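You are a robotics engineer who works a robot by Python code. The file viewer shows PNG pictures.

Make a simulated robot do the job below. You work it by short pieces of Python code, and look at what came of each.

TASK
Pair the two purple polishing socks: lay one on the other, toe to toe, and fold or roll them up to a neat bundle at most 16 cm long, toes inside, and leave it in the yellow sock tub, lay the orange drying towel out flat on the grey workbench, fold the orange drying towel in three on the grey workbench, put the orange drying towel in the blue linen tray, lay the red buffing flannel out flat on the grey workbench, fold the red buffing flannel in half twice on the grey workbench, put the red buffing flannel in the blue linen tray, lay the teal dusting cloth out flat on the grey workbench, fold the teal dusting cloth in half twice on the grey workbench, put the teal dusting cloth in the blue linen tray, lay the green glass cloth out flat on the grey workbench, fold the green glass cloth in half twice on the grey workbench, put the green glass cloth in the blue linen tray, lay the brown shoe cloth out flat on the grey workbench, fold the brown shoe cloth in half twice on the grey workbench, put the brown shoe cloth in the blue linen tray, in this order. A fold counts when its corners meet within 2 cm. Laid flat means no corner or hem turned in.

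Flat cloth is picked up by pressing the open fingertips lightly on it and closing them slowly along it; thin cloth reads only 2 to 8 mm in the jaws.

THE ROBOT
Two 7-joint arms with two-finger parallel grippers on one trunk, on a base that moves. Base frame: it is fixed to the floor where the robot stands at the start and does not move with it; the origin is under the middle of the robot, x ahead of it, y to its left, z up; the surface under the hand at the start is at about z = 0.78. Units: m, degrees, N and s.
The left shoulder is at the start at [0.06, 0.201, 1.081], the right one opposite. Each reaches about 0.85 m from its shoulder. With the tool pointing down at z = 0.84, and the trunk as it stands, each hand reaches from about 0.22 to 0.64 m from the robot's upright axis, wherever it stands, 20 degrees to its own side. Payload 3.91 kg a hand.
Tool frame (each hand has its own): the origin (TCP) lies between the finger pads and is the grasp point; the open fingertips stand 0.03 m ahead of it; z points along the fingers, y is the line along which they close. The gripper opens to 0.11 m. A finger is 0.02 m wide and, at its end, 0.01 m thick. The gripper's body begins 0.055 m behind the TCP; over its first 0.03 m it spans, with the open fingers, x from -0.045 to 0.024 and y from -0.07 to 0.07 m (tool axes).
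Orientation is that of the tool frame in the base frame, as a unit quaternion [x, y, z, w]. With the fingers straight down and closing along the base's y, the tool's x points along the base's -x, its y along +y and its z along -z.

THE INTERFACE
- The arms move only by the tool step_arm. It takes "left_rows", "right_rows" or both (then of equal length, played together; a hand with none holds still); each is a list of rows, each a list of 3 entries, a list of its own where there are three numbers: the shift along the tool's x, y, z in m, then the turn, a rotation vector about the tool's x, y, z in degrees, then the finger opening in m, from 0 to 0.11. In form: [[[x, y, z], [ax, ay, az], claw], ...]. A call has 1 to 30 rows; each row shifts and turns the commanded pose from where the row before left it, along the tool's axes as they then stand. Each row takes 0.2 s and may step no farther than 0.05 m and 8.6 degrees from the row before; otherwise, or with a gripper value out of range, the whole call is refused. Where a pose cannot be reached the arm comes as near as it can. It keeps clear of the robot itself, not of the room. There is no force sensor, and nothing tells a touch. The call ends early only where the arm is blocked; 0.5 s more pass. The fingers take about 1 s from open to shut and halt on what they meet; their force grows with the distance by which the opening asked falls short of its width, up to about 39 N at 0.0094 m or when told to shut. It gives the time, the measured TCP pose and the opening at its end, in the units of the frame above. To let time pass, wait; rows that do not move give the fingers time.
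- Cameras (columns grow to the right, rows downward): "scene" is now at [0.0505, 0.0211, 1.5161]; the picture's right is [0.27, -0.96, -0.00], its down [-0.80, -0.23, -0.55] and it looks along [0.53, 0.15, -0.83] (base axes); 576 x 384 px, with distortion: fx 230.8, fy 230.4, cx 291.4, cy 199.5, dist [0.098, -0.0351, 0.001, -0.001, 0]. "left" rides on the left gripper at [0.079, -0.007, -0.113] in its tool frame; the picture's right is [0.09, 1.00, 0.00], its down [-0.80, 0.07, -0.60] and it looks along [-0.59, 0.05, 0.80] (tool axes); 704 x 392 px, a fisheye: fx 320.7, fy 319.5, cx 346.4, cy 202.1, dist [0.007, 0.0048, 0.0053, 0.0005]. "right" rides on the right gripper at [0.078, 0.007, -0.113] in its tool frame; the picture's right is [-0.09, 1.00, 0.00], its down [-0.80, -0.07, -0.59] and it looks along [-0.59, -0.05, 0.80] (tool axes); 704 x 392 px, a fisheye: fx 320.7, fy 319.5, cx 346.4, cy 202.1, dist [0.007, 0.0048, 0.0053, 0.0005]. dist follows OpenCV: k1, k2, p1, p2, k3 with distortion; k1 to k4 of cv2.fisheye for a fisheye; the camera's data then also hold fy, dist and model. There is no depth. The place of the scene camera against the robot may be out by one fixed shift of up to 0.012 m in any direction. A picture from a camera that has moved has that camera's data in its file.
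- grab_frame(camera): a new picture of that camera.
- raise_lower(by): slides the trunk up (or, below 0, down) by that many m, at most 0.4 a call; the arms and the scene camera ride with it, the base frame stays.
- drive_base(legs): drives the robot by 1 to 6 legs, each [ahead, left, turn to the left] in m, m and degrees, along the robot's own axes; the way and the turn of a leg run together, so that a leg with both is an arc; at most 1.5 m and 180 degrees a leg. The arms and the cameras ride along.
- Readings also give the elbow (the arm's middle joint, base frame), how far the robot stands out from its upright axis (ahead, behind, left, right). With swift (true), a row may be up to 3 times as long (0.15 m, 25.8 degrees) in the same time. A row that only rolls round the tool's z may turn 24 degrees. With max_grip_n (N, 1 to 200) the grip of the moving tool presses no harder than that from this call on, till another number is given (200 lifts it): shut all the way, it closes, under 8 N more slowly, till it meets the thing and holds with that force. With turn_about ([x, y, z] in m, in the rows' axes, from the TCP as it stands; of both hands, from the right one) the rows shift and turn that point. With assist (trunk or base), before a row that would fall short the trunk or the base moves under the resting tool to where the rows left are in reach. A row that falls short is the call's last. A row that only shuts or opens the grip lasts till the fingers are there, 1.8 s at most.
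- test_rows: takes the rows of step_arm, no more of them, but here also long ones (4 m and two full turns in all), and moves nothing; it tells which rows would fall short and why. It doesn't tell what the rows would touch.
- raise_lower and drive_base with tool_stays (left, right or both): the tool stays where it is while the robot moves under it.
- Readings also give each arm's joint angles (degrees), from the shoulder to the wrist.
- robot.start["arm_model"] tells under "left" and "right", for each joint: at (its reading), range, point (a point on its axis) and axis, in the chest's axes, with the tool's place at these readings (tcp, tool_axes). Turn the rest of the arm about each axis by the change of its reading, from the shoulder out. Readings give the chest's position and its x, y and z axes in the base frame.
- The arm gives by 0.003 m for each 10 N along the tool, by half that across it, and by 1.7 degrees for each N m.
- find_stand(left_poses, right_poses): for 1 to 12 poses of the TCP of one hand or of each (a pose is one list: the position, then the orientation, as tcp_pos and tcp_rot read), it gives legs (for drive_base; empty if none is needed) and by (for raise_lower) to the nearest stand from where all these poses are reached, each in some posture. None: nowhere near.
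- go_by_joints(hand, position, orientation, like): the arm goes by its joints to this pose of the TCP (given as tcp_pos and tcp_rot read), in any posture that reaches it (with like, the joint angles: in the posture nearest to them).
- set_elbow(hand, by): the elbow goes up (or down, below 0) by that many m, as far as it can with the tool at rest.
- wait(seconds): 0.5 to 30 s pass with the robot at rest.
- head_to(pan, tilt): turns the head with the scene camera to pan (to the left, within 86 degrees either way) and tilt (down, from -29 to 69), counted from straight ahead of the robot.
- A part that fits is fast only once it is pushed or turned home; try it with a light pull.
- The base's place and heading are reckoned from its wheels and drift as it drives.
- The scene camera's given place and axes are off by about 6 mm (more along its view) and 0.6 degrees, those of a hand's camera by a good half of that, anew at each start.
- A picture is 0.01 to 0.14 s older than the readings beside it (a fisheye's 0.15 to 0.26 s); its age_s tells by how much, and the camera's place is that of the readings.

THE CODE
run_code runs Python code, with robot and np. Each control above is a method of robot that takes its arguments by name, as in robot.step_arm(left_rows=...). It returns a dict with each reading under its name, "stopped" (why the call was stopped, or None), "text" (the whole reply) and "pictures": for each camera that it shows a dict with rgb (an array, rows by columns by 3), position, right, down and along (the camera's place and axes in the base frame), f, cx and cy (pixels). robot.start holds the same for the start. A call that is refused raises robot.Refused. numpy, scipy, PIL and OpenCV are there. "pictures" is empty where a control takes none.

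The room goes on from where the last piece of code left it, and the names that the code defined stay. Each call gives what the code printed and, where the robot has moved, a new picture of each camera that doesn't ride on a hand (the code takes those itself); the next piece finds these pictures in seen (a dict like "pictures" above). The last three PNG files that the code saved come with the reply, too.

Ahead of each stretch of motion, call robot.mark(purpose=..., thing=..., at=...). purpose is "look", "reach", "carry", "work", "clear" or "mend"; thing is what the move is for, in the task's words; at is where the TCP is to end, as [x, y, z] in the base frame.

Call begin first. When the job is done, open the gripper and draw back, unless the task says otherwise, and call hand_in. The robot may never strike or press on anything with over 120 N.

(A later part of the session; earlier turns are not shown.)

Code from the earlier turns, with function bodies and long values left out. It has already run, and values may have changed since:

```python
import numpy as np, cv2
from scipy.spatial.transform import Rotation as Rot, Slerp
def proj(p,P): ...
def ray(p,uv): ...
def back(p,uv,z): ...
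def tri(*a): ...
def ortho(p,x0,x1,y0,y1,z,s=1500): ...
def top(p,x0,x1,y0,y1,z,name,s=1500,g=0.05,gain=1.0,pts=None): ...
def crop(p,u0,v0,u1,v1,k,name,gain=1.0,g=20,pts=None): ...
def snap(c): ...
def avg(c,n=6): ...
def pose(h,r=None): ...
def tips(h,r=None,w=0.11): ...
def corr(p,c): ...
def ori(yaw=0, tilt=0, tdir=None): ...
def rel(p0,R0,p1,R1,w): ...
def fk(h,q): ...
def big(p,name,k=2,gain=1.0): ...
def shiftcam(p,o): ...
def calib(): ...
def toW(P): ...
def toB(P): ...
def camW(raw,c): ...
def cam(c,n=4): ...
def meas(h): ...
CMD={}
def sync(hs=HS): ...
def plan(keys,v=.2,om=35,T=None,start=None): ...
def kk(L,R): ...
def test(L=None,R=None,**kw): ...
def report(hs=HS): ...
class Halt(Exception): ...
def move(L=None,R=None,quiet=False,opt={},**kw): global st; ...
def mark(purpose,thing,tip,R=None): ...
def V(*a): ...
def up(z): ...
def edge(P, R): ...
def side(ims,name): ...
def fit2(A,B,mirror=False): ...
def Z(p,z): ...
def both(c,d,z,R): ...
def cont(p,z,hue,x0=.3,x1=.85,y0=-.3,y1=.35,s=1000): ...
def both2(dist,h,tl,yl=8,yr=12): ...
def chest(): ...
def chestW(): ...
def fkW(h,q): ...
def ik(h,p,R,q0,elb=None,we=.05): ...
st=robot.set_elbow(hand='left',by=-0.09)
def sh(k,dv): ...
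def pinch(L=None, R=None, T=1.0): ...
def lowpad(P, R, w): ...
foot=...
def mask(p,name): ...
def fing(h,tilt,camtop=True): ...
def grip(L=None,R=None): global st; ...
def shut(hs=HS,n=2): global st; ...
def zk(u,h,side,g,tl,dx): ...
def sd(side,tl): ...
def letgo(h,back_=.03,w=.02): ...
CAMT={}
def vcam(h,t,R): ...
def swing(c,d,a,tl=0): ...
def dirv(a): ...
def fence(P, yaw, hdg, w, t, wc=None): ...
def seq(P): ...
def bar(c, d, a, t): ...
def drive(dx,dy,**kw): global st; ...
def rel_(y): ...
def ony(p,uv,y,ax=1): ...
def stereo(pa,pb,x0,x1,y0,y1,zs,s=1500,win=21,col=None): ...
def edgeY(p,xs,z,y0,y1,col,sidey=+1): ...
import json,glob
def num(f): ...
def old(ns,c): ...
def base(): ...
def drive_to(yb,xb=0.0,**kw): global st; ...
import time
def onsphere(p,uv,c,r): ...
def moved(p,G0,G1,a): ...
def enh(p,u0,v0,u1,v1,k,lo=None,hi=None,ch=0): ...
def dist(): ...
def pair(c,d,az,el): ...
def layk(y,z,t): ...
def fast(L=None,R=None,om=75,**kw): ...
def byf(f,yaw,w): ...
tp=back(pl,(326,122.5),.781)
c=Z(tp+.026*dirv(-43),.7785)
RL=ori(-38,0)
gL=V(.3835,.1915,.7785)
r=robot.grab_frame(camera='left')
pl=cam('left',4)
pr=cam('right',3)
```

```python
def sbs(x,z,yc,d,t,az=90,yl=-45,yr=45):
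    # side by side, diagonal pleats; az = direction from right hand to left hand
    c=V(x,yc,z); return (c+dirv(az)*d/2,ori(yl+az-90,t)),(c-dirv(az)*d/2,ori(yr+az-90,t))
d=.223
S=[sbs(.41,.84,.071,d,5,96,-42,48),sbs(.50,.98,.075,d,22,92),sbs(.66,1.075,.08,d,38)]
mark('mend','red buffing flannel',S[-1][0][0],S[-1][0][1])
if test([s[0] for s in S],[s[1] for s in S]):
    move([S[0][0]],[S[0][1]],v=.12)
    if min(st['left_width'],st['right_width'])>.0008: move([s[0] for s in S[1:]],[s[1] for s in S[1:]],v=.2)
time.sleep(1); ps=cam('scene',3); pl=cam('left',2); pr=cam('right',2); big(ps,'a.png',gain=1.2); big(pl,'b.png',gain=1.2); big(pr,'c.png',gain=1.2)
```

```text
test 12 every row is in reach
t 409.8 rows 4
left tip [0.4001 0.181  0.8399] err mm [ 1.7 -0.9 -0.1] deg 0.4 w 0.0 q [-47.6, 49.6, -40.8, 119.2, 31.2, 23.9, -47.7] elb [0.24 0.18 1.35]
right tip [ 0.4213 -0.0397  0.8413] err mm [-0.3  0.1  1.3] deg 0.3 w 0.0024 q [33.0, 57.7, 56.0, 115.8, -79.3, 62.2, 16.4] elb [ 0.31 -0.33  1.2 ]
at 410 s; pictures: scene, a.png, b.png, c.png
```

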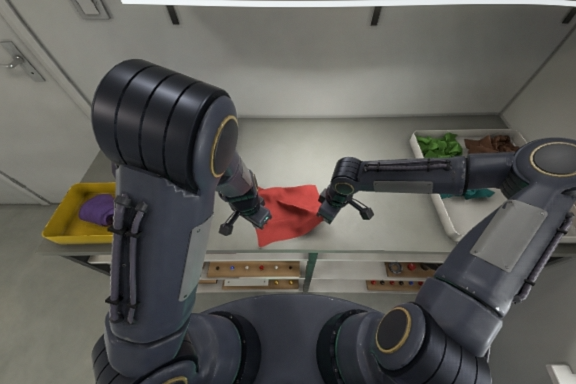

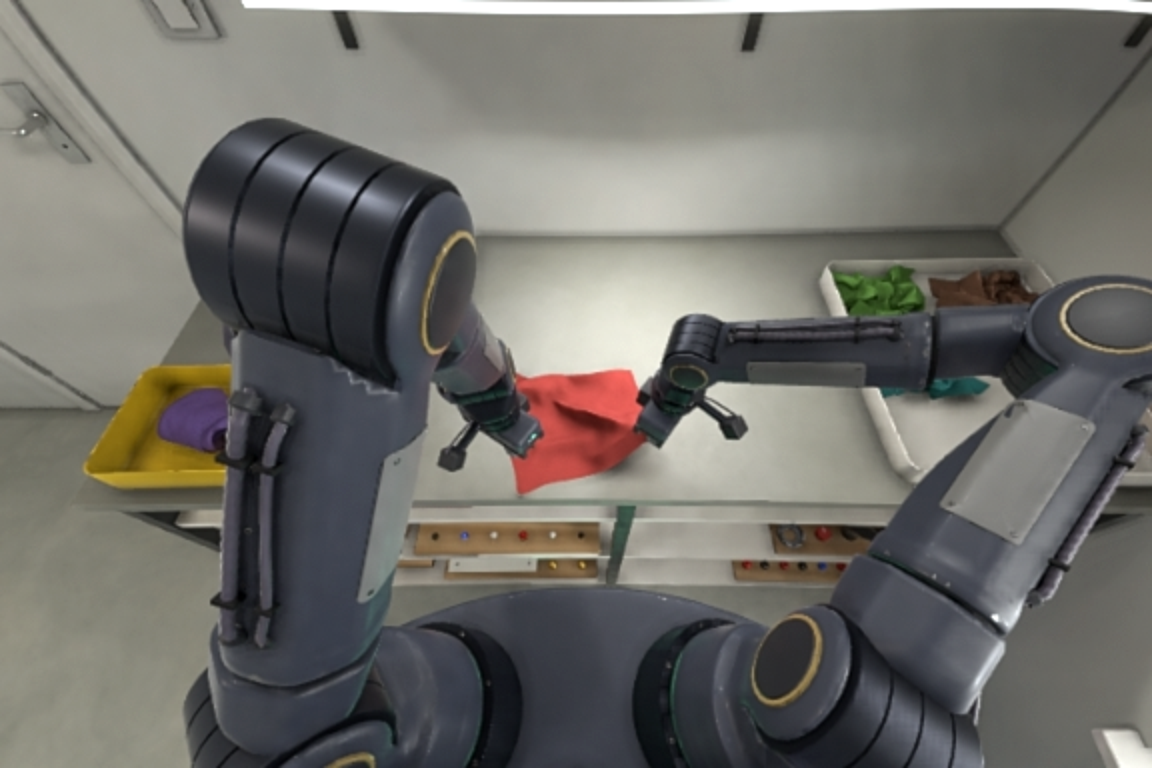

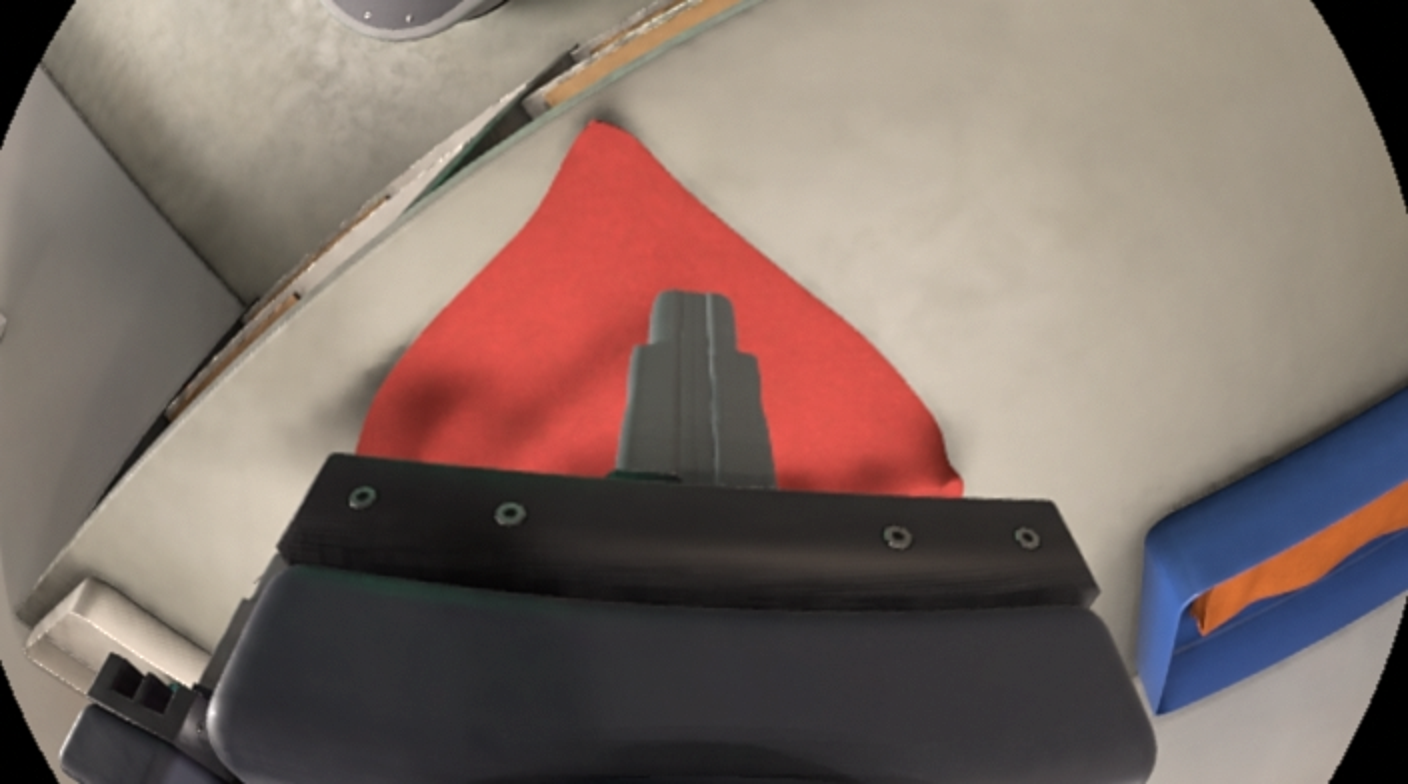

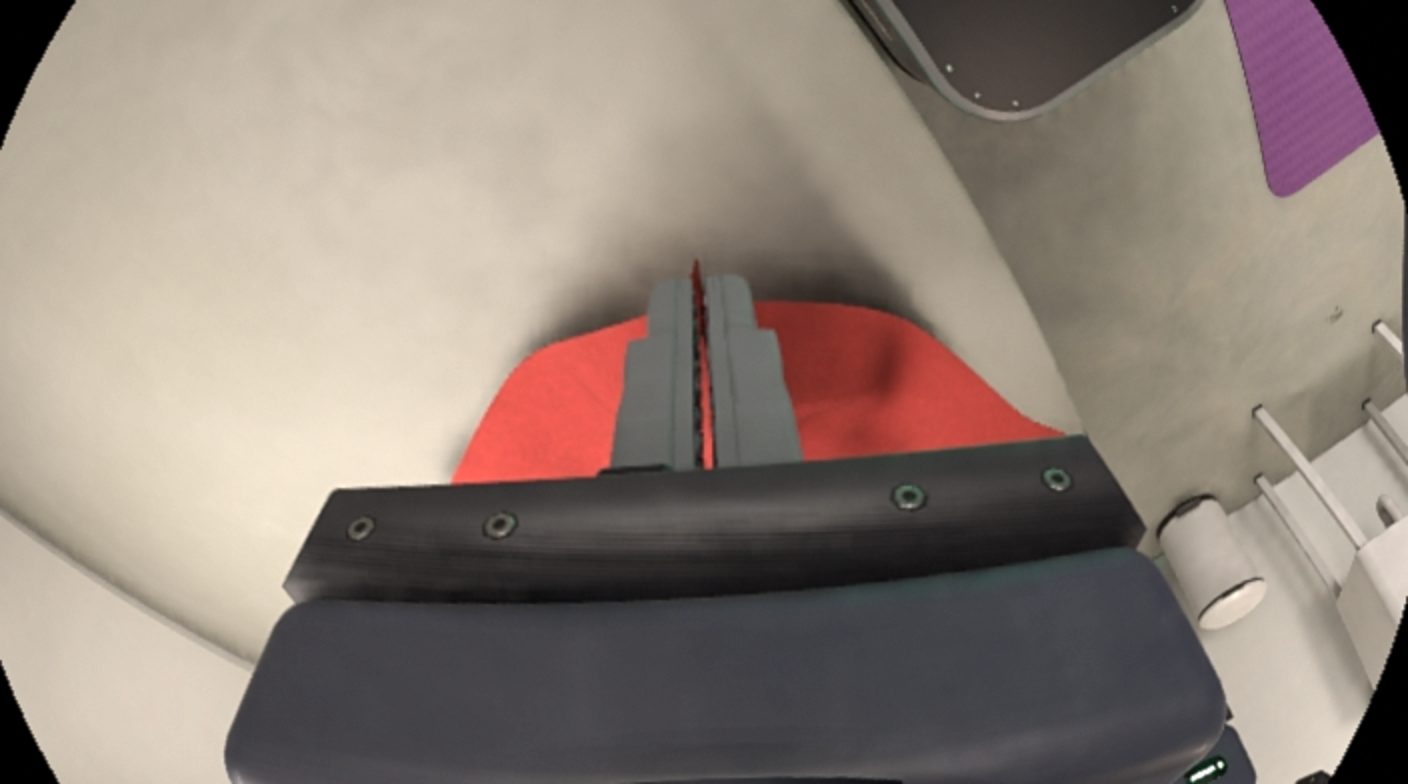

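```python
def tilterr(h):
    p,R=meas(h); c=CMD[h]; e=np.degrees((c[1].inv()*R).as_rotvec()); return e.round(2)
print(tilterr('left'),tilterr('right'))
# from the stored pictures: the tool's tilt while pressing
lf=sorted(glob.glob('pics/*_left.json'),key=num)
cR=Rot.from_matrix(np.array([CAMT['left'][k] for k in('right','down','along')]).T)
seen_=set()
for f in lf[-22:]:
    p=old([num(f)],'left'); R=Rot.from_matrix(np.array([p[k] for k in('right','down','along')]).T)*cR.inv(); t=p['position']-R.apply(CAMT['left']['position'])
    key=tuple(t.round(4))
    if key in seen_: continue
    seen_.add(key); print(num(f),t.round(4),'y axis slope deg %.2f'%np.degrees(R.apply([0,1,0])[2]),'x slope %.2f'%np.degrees(R.apply([1,0,0])[2]))
pl=cam('left',3); top(pl,.33,.45,.12,.24,.781,'a.png',s=7000,g=.01,gain=1.1)
```

```text
[-0.14  0.19 -0.36] [-0.2  -0.21  0.14]
1152 [0.4063 0.2316 0.8052] y axis slope deg 42.61 x slope 1.25
1175 [0.3901 0.2349 0.8512] y axis slope deg 12.02 x slope 13.25
1189 [0.3919 0.2052 0.8324] y axis slope deg 0.02 x slope -0.27
1201 [0.3873 0.2034 0.7822] y axis slope deg 0.24 x slope -0.38
1207 [0.3842 0.1922 0.8006] y axis slope deg -0.11 x slope 0.00
1213 [0.3878 0.1812 0.7818] y axis slope deg 0.38 x slope -0.24
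1214 [0.3879 0.1812 0.7817] y axis slope deg 0.39 x slope -0.25
1229 [0.4    0.1825 0.8406] y axis slope deg 0.12 x slope -4.73
at 410 s; pictures: a.png
```

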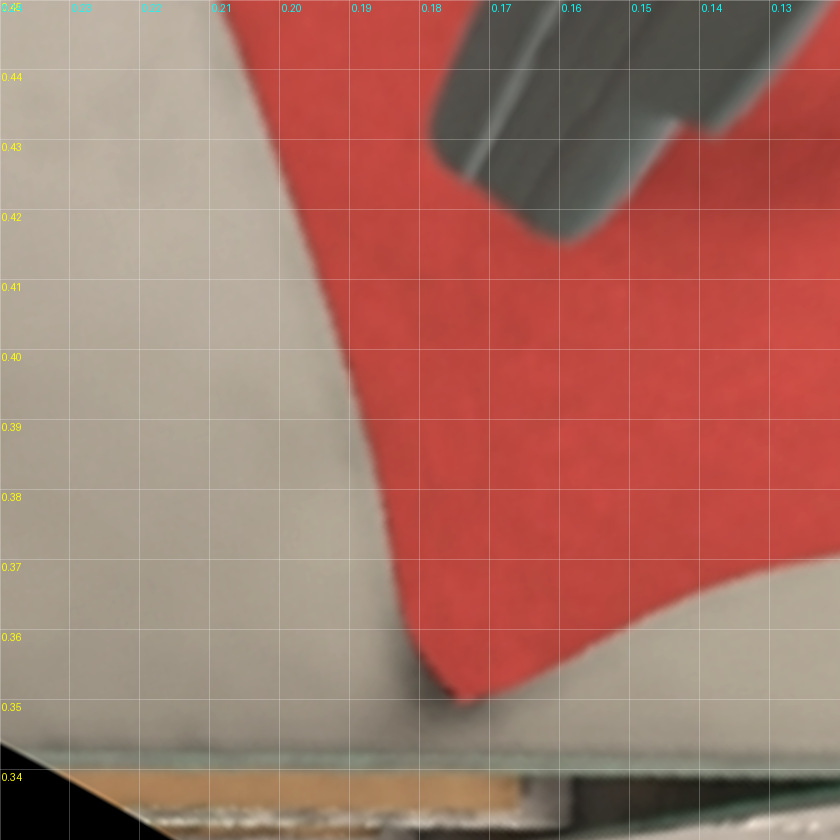

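```python
RL=Rot.from_rotvec(dirv(-28)*np.radians(.4))*ori(-28,0); print(RL.apply([0,1,0]))
if RL.apply([0,1,0])[2]<0: print('check sign')
gL=V(.3735,.166,.7755)
mark('mend','red buffing flannel',gL,RL)
move([(Z(gL,.805),RL,.033),(gL,RL,.033)],[(V(.418,-.03,.83),None,0),(V(.415,-.024,.822),None,0)],v=[.1,.06])
move([(gL+V(0,-.002,0),RL,0)],T=[1.2])
pl=cam('left',2); crop(pl,250,60,460,240,3,'a.png',g=0); print(dist(),tilterr('left'))
```

```text
[0.4695 0.8829 0.007 ]
t 411.5 rows 6
left tip [0.3762 0.1653 0.782 ] err mm [ 2.7 -0.7  6.5] deg 0.4 w 0.0332 q [-45.8, 60.4, -35.3, 117.8, 37.2, 19.8, -40.1] elb [0.27 0.14 1.31]
right tip [ 0.4134 -0.0254  0.8236] err mm [-1.6 -1.4  1.6] deg 0.2 w 0.0024 q [30.0, 60.6, 53.0, 116.1, -82.8, 60.8, 20.9] elb [ 0.32 -0.31  1.19]
t 415.3 rows 8
left tip [0.376 0.163 0.782] err mm [ 2.5 -1.   6.5] deg 0.4 w 0.0017 q [-46.3, 60.5, -35.3, 117.6, 37.2, 19.8, -39.6] elb [0.27 0.14 1.31]
0.19691631739393836 [ 0.11 -0.3  -0.22]
at 416 s; pictures: scene, a.png
```

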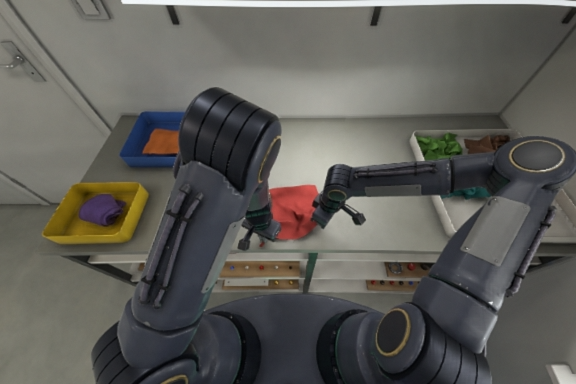

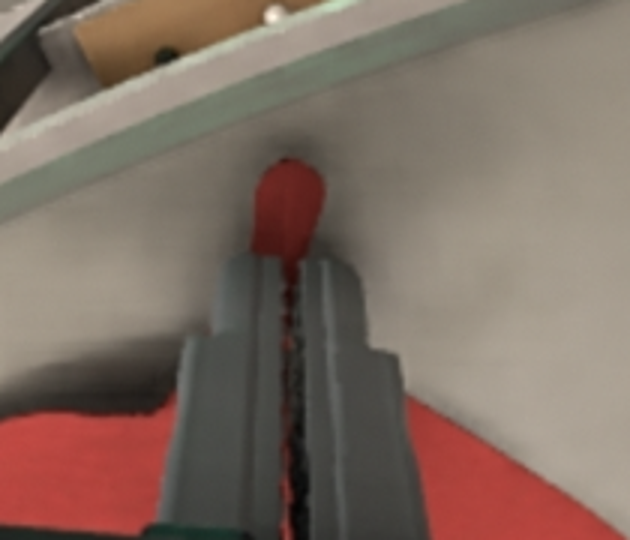

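```python
d=.222
S=[sbs(.405,.845,.071,.21,5,98,-38,47),sbs(.50,.98,.075,d,22,92),sbs(.66,1.075,.08,d,38)]
mark('mend','red buffing flannel',S[-1][0][0],S[-1][0][1])
if test([s[0] for s in S],[s[1] for s in S]): move([s[0] for s in S],[s[1] for s in S],v=[.12,.2,.2])
time.sleep(1); ps=cam('scene',3); pl=cam('left',2); pr=cam('right',2); crop(ps,200,80,380,230,6,'a.png',gain=1.3,g=0); big(pl,'b.png',gain=1.2); big(pr,'c.png',gain=1.2); print(dist())
```

```text
test 13 every row is in reach
t 418.9 rows 14
left tip [0.6598 0.1903 1.0758] err mm [-0.2 -0.7  0.8] deg 0.1 w 0.0017 q [-26.9, 39.7, -35.3, 73.3, 37.9, 49.9, -65.7] elb [0.26 0.28 1.36]
right tip [ 0.6594 -0.0316  1.0757] err mm [-0.6 -0.6  0.7] deg 0.7 w 0.0024 q [31.2, 56.8, 76.8, 73.9, -64.6, 62.2, -9.1] elb [ 0.31 -0.32  1.21]
0.2218544734580095
at 420 s; pictures: scene, a.png, b.png, c.png
```

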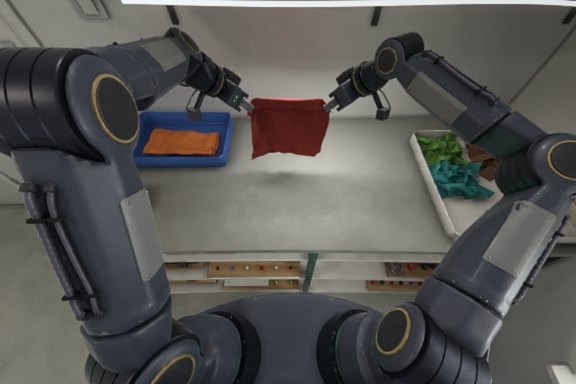

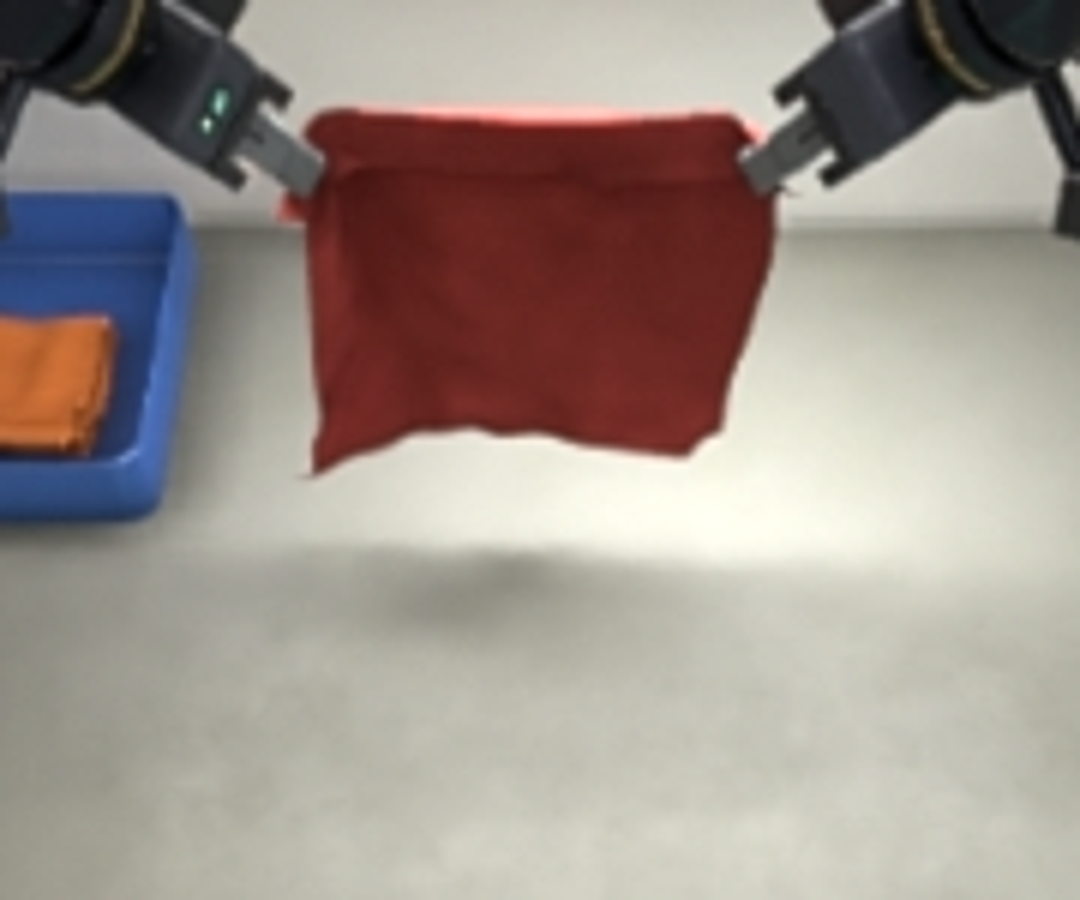

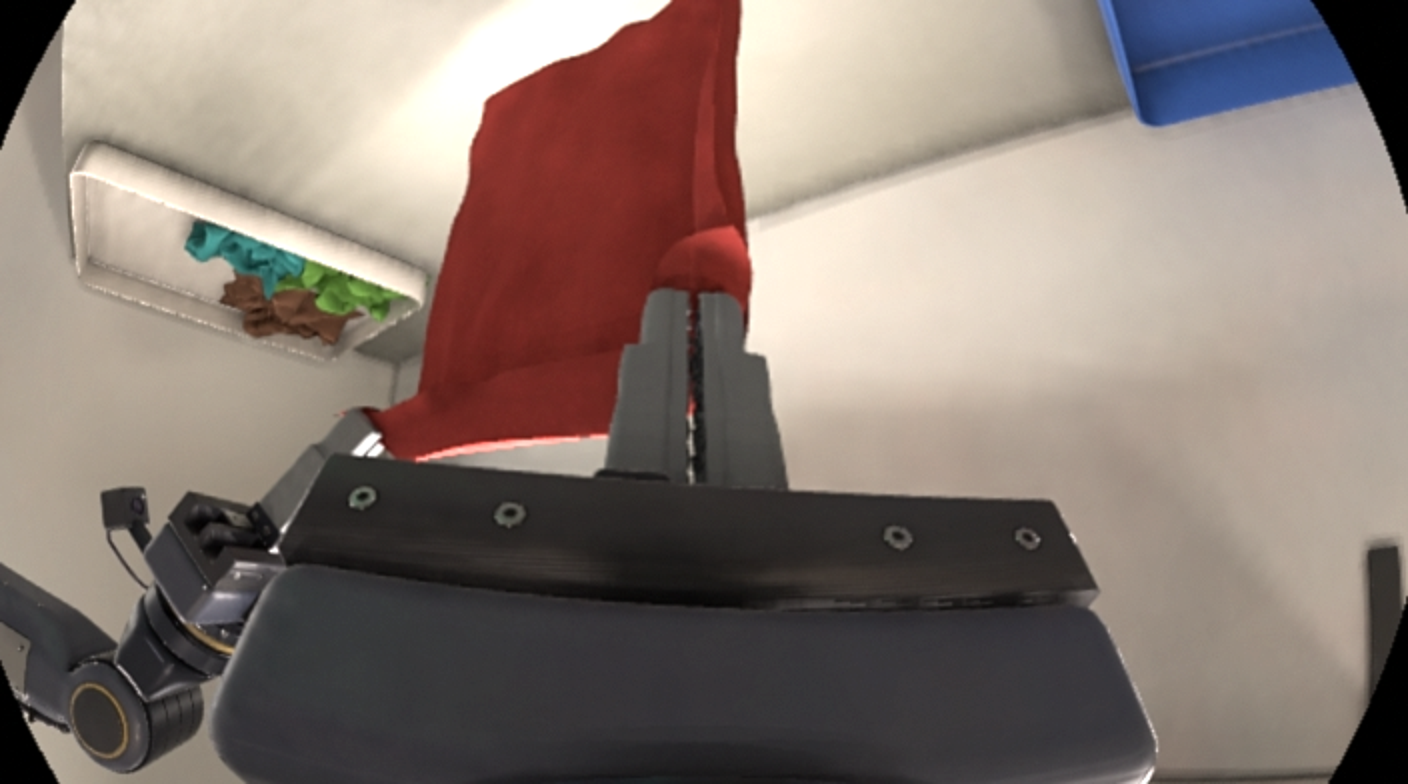

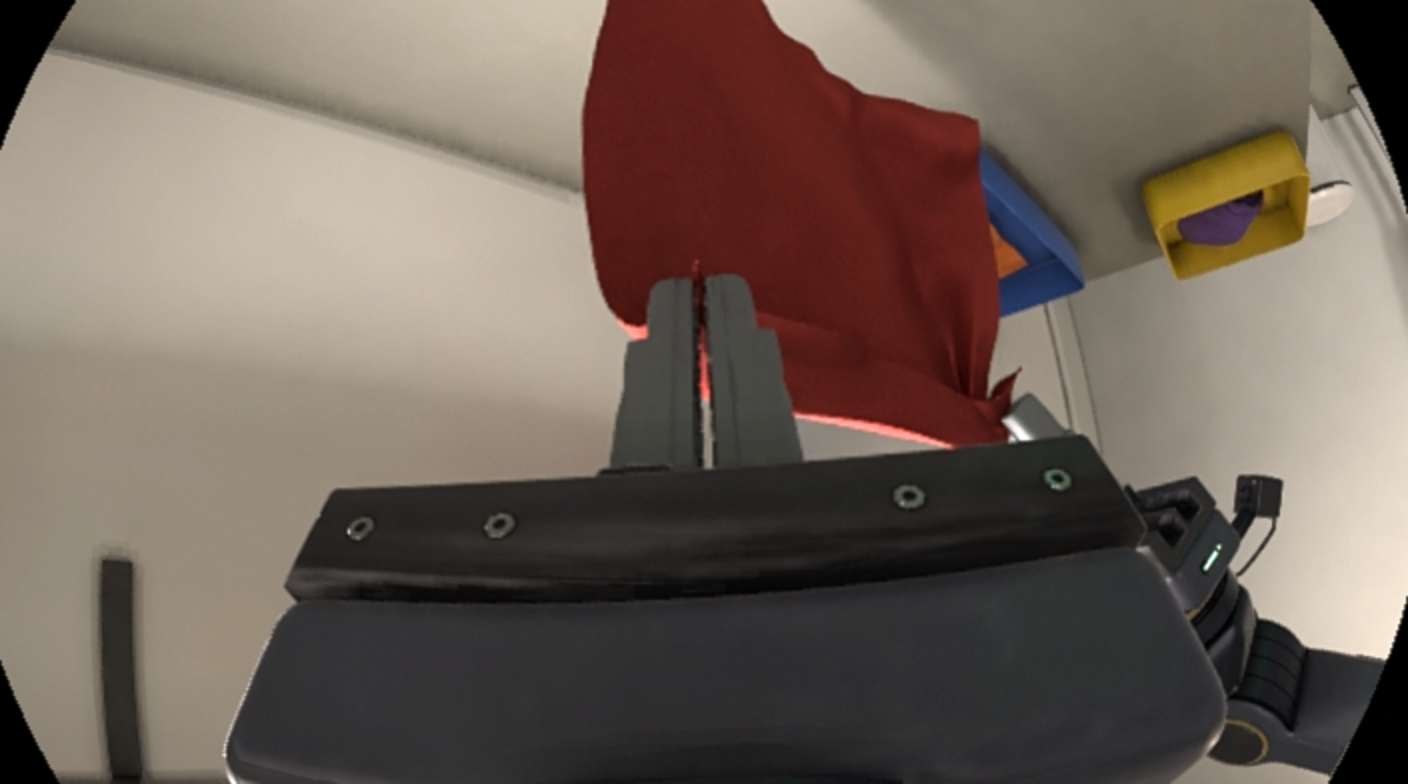

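```python
print(tri((ps,(252.3,158.8)),(pr,(489,60))))
for b in((315,156),(320.3,152)): print(tri((ps,b),(pl,(243,51))),tri((ps,b),(pl,(236,76))))
ps=cam('scene',8); side([enh(ps,245,90,335,165,10),enh(pl,205,0,380,140,5)],'a.png')
```

```text
(array([0.6414, 0.21  , 0.8879]), [0.0025, 0.0025])
(array([ 0.6811, -0.0187,  0.8559]), [0.0001, 0.0001]) (array([ 0.673 , -0.0193,  0.8851]), [0.0148, 0.0148])
(array([ 0.6937, -0.0364,  0.8502]), [0.0101, 0.0101]) (array([ 0.6867, -0.0381,  0.8784]), [0.0056, 0.0056])
at 420 s; pictures: a.png
```

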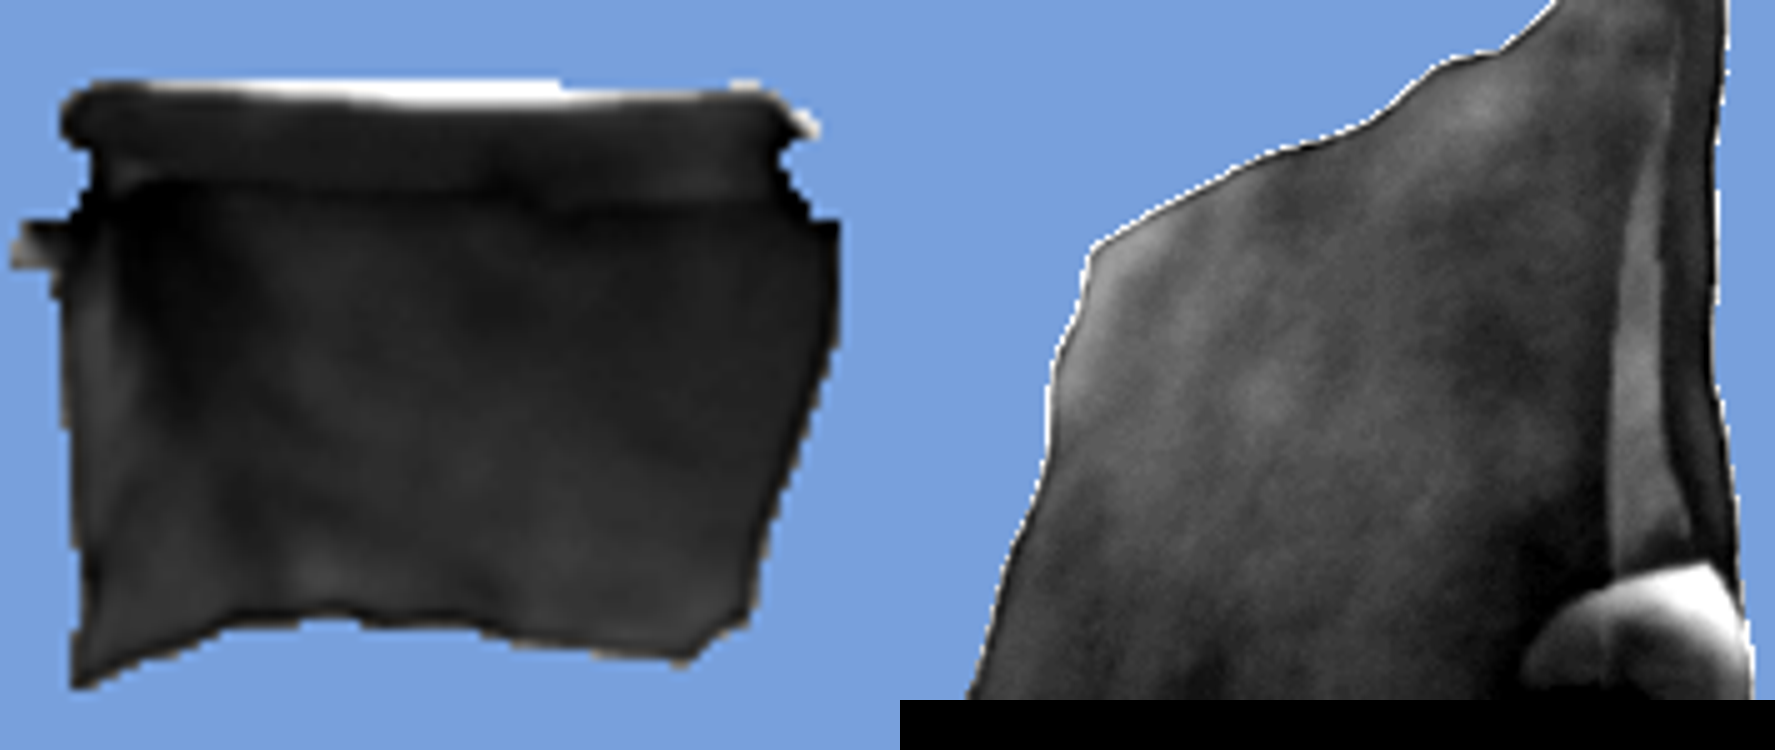

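```python
d=.223
S=[sbs(.715,1.0,.08,d,28),sbs(.64,.965,.08,d,12),sbs(.55,.91,.08,d,2),sbs(.46,.84,.08,d,0),sbs(.408,.795,.08,d,0),sbs(.400,.7775,.08,d,0)]
mark('mend','red buffing flannel',S[-1][0][0],S[-1][0][1])
if test([s[0] for s in S],[s[1] for s in S]): move([s[0] for s in S[:5]],[s[1] for s in S[:5]],v=.15)
ps=cam('scene',3); pl=cam('left',2); pr=cam('right',2); top(ps,.35,.70,-.10,.26,.781,'a.png',s=2400,g=.02); big(pl,'b.png',gain=1.1); big(pr,'c.png',gain=1.1)
```

```text
test 15 every row is in reach
t 424.0 rows 17
left tip [0.4083 0.1901 0.7934] err mm [ 0.3 -1.4 -1.6] deg 0.6 w 0.0016 q [-41.3, 58.3, -37.2, 113.2, 30.1, 24.5, -55.6] elb [0.28 0.17 1.32]
right tip [ 0.4062 -0.032   0.7955] err mm [-1.8 -0.5  0.5] deg 0.6 w 0.0024 q [28.6, 64.7, 49.9, 114.6, -85.1, 63.7, 30.9] elb [ 0.34 -0.31  1.16]
at 424 s; pictures: scene, a.png, b.png, c.png
```

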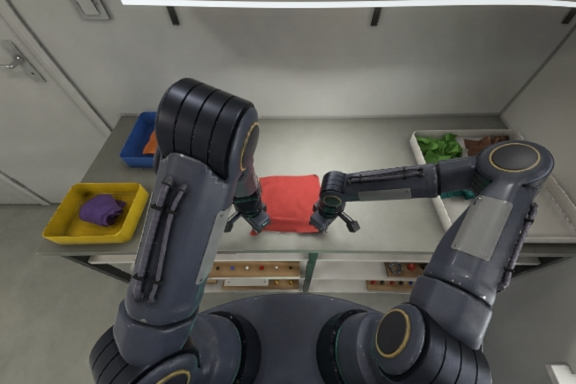

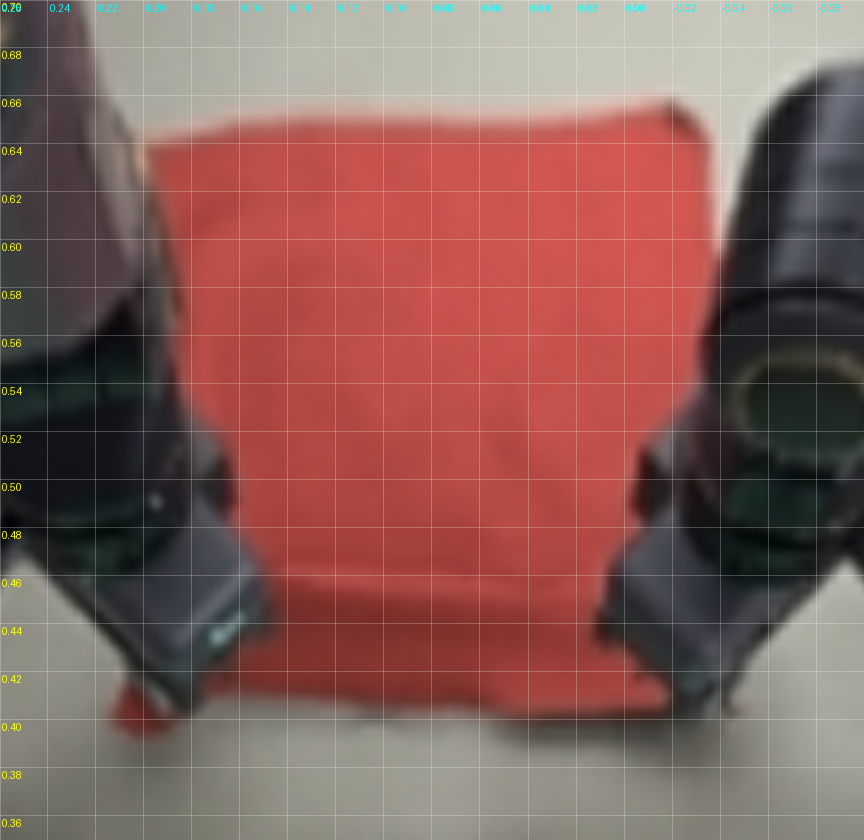

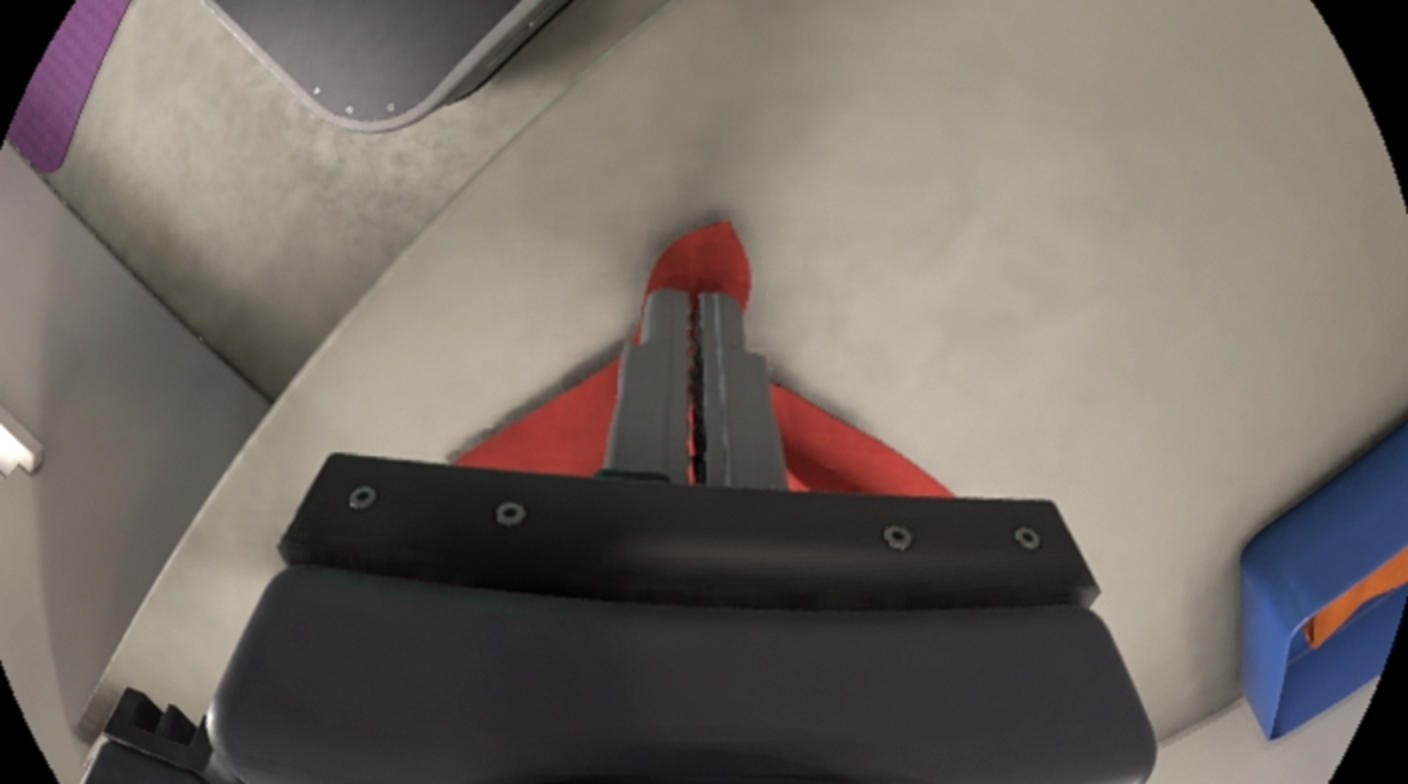

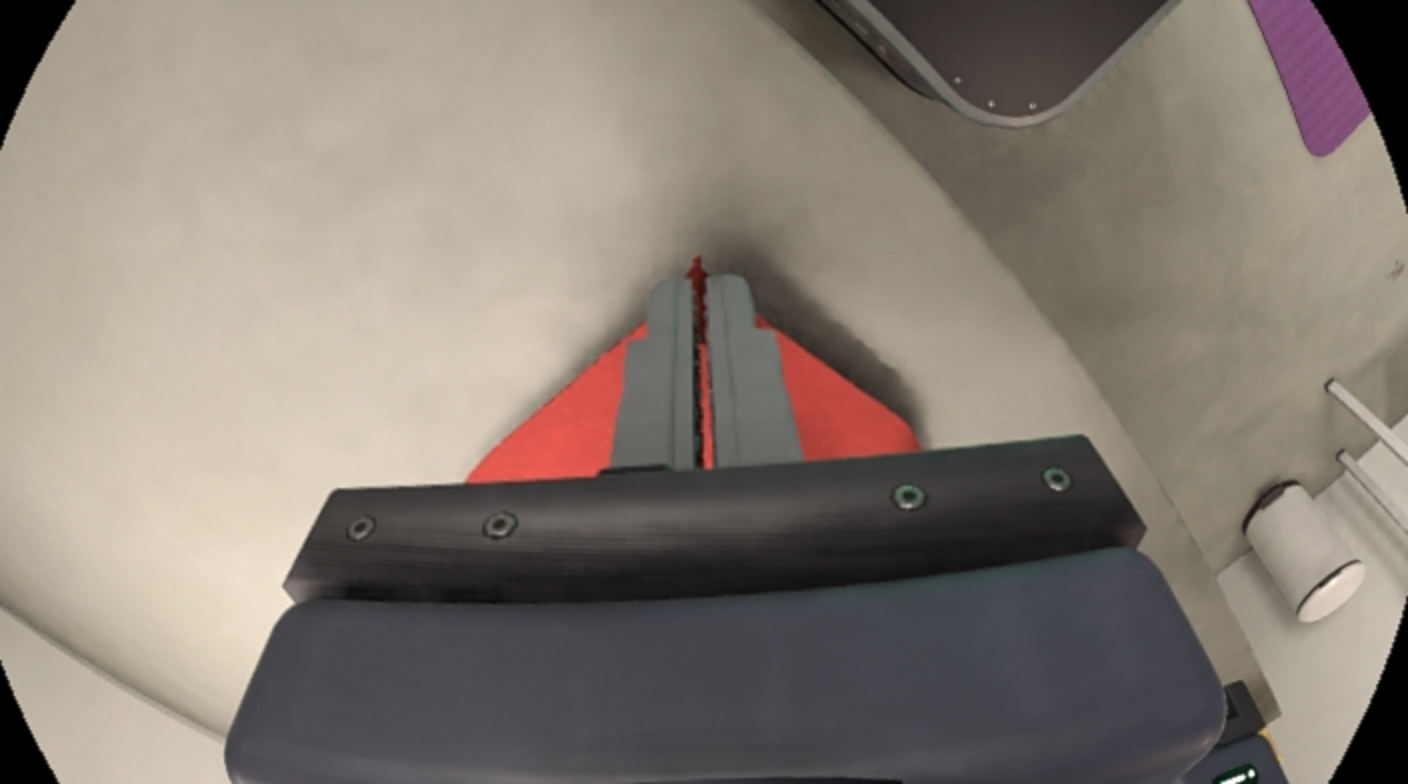

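```python
a=sbs(.400,.7775,.08,d,0)
KL=[(a[0][0]-up(.001),a[0][1],0),(a[0][0]+V(-.001,.003,-.001),None,.008),(a[0][0]+V(-.007,.015,-.001),None,.034),(a[0][0]+V(-.007,.015,.02),None,.034),(a[0][0]+V(-.007,.02,.065),None,.034)]
KR=[(a[1][0],a[1][1],0),(a[1][0]+V(-.001,-.003,0),None,.008),(a[1][0]+V(-.007,-.015,0),None,.034),(a[1][0]+V(-.007,-.015,.02),None,.034),(a[1][0]+V(-.007,-.02,.065),None,.034)]
mark('clear','red buffing flannel',KR[-1][0],a[1][1])
move(KL,KR,T=[.3,.3,.8,.3,.3])
ps=cam('scene',4); pl=cam('left',3); pr=cam('right',3); top(ps,.35,.70,-.10,.26,.781,'a.png',s=2400,g=.02); big(pl,'b.png',gain=1.1); big(pr,'c.png',gain=1.1)
```

```text
t 427.0 rows 12
left tip [0.3933 0.2123 0.8436] err mm [0.3 0.8 1.1] deg 0.6 w 0.0333 q [-46.8, 49.7, -44.3, 117.9, 25.9, 29.8, -55.2] elb [0.24 0.18 1.35]
right tip [ 0.392  -0.0525  0.8437] err mm [-1.  -1.   1.2] deg 0.4 w 0.0337 q [32.7, 56.1, 56.1, 119.2, -77.8, 65.9, 27.6] elb [ 0.3  -0.32  1.2 ]
at 427 s; pictures: scene, a.png, b.png, c.png
```

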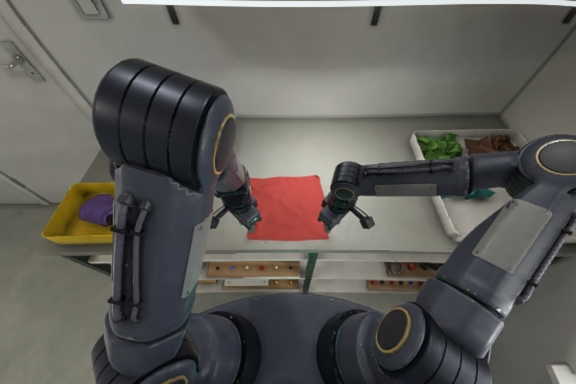

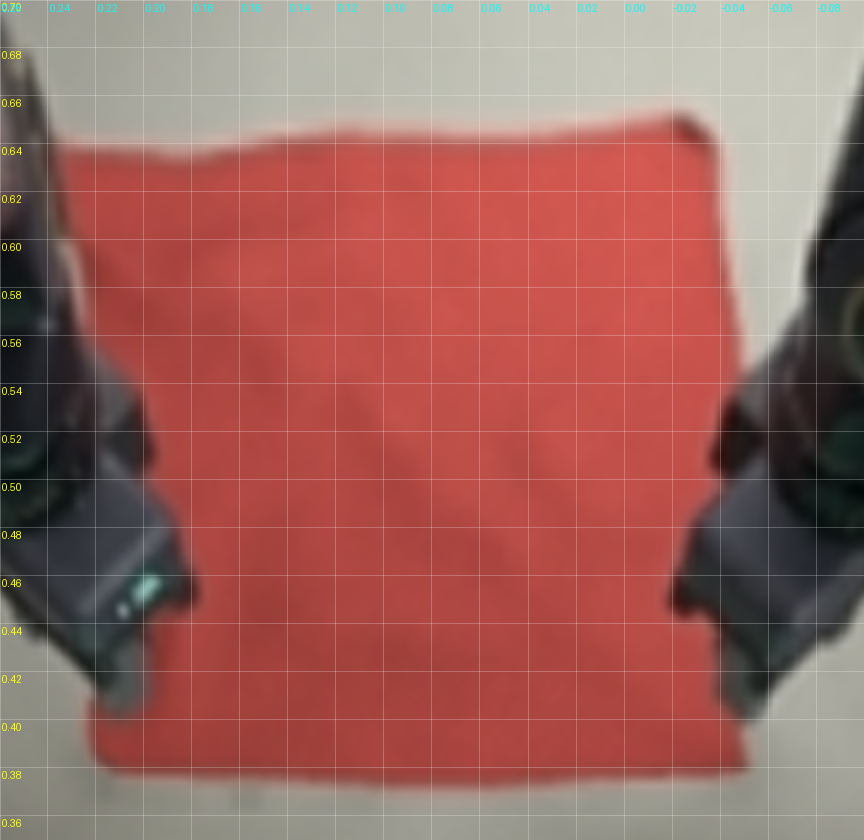

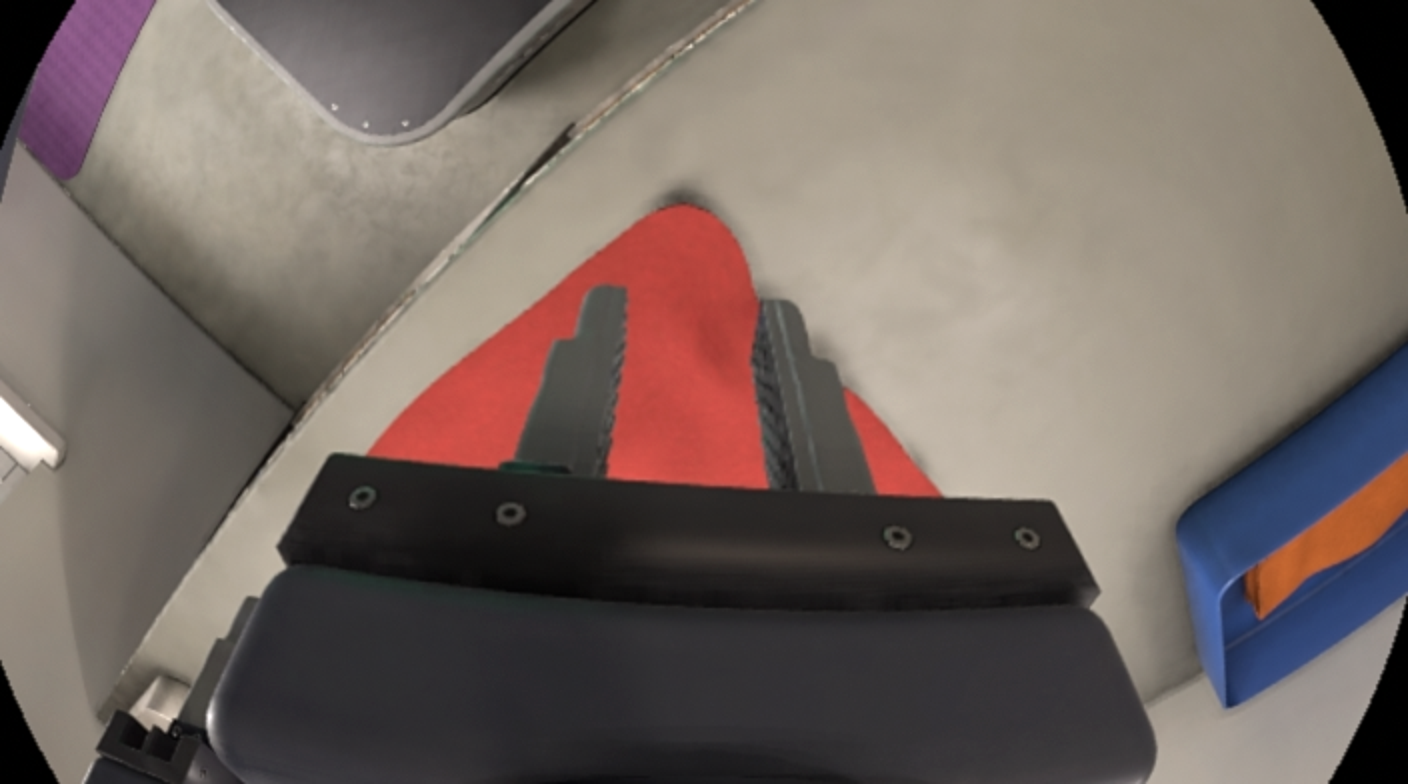

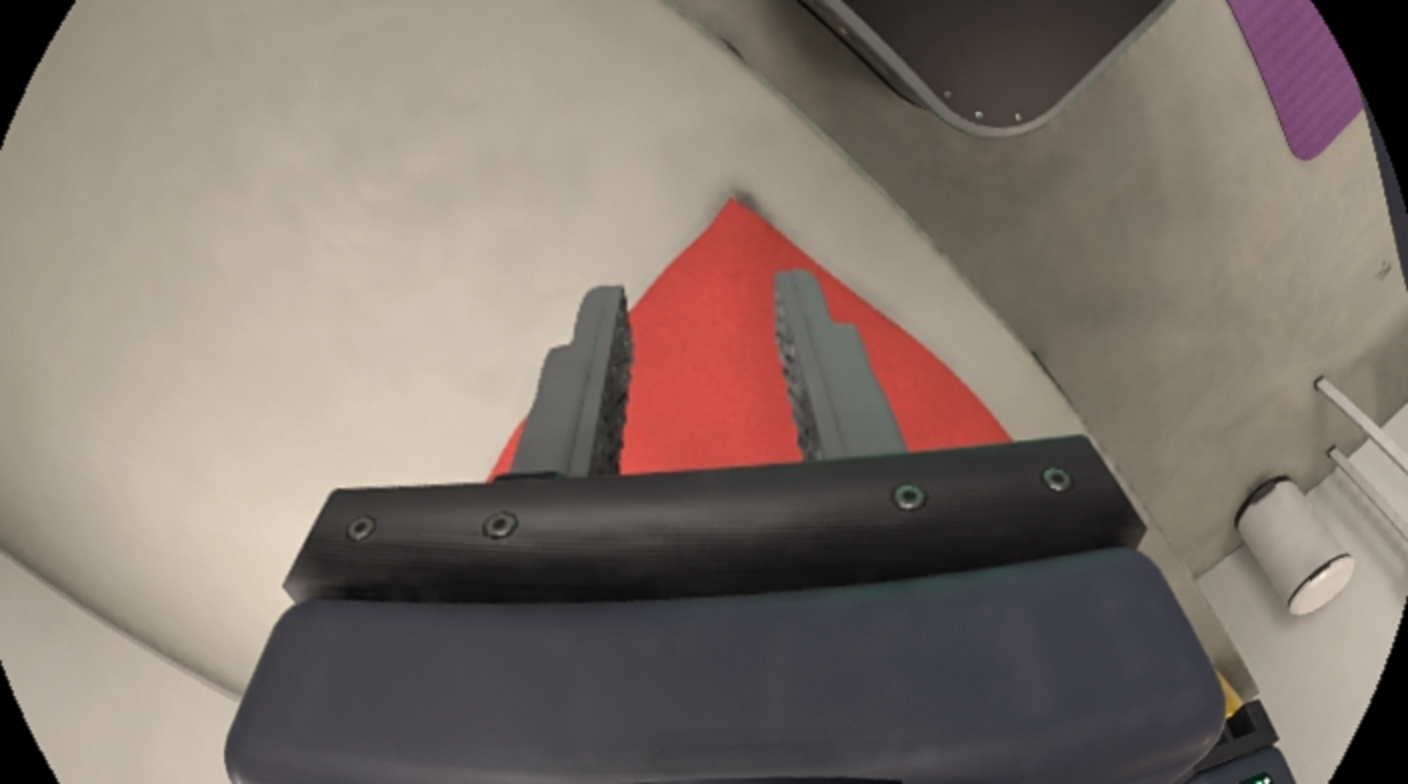

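```python
pl=cam('left',12); ps=cam('scene',16); pr=cam('right',8)
side([enh(pl,305,92,385,150,8),enh(ps,308,168,326,186,26),enh(ps,240,228,258,246,26)],'a.png')
```

```text
at 427 s; pictures: a.png
```

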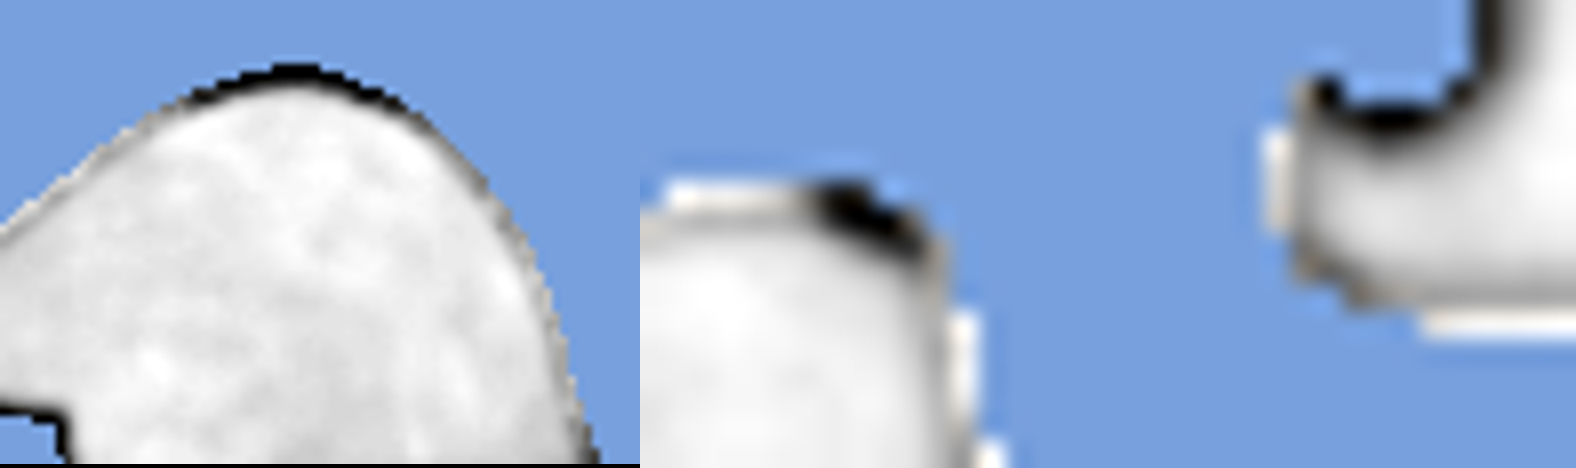

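```python
KR=[(V(.51,-.035,.85),ori(90,0),.018),(V(.622,-.004,.825),ori(135,0),.004)]
KL=[(V(.395,.11,.86),ori(-5,0),.033),(V(.397,-.028,.832),ori(45,0),.033)]
mark('reach','red buffing flannel',KR[-1][0],KR[-1][1])
fast(KL,KR,om=60)
ps=cam('scene',2); pl=cam('left',4); pr=cam('right',6); big(pr,'c.png',gain=1.1)
side([top(pl,.35,.46,-.08,.03,.782,None,s=6000,g=.01,gain=1.1),top(pr,.58,.69,-.07,.04,.782,None,s=6000,g=.01,gain=1.1)],'a.png')
```

```text
test 10 every row is in reach
t 430.0 rows 10
left tip [ 0.3999 -0.0311  0.8317] err mm [ 2.9 -3.1 -0.3] deg 0.5 w 0.0333 q [-77.1, 81.2, -56.3, 90.5, 55.5, 56.5, 51.2] elb [ 0.14 -0.01  1.25]
right tip [ 0.6199 -0.006   0.8265] err mm [-2.1 -2.   1.5] deg 0.4 w 0.0031 q [13.8, 80.0, 57.8, 59.9, -79.4, 81.1, -92.5] elb [ 0.39 -0.21  1.11]
at 430 s; pictures: scene, c.png, a.png
```

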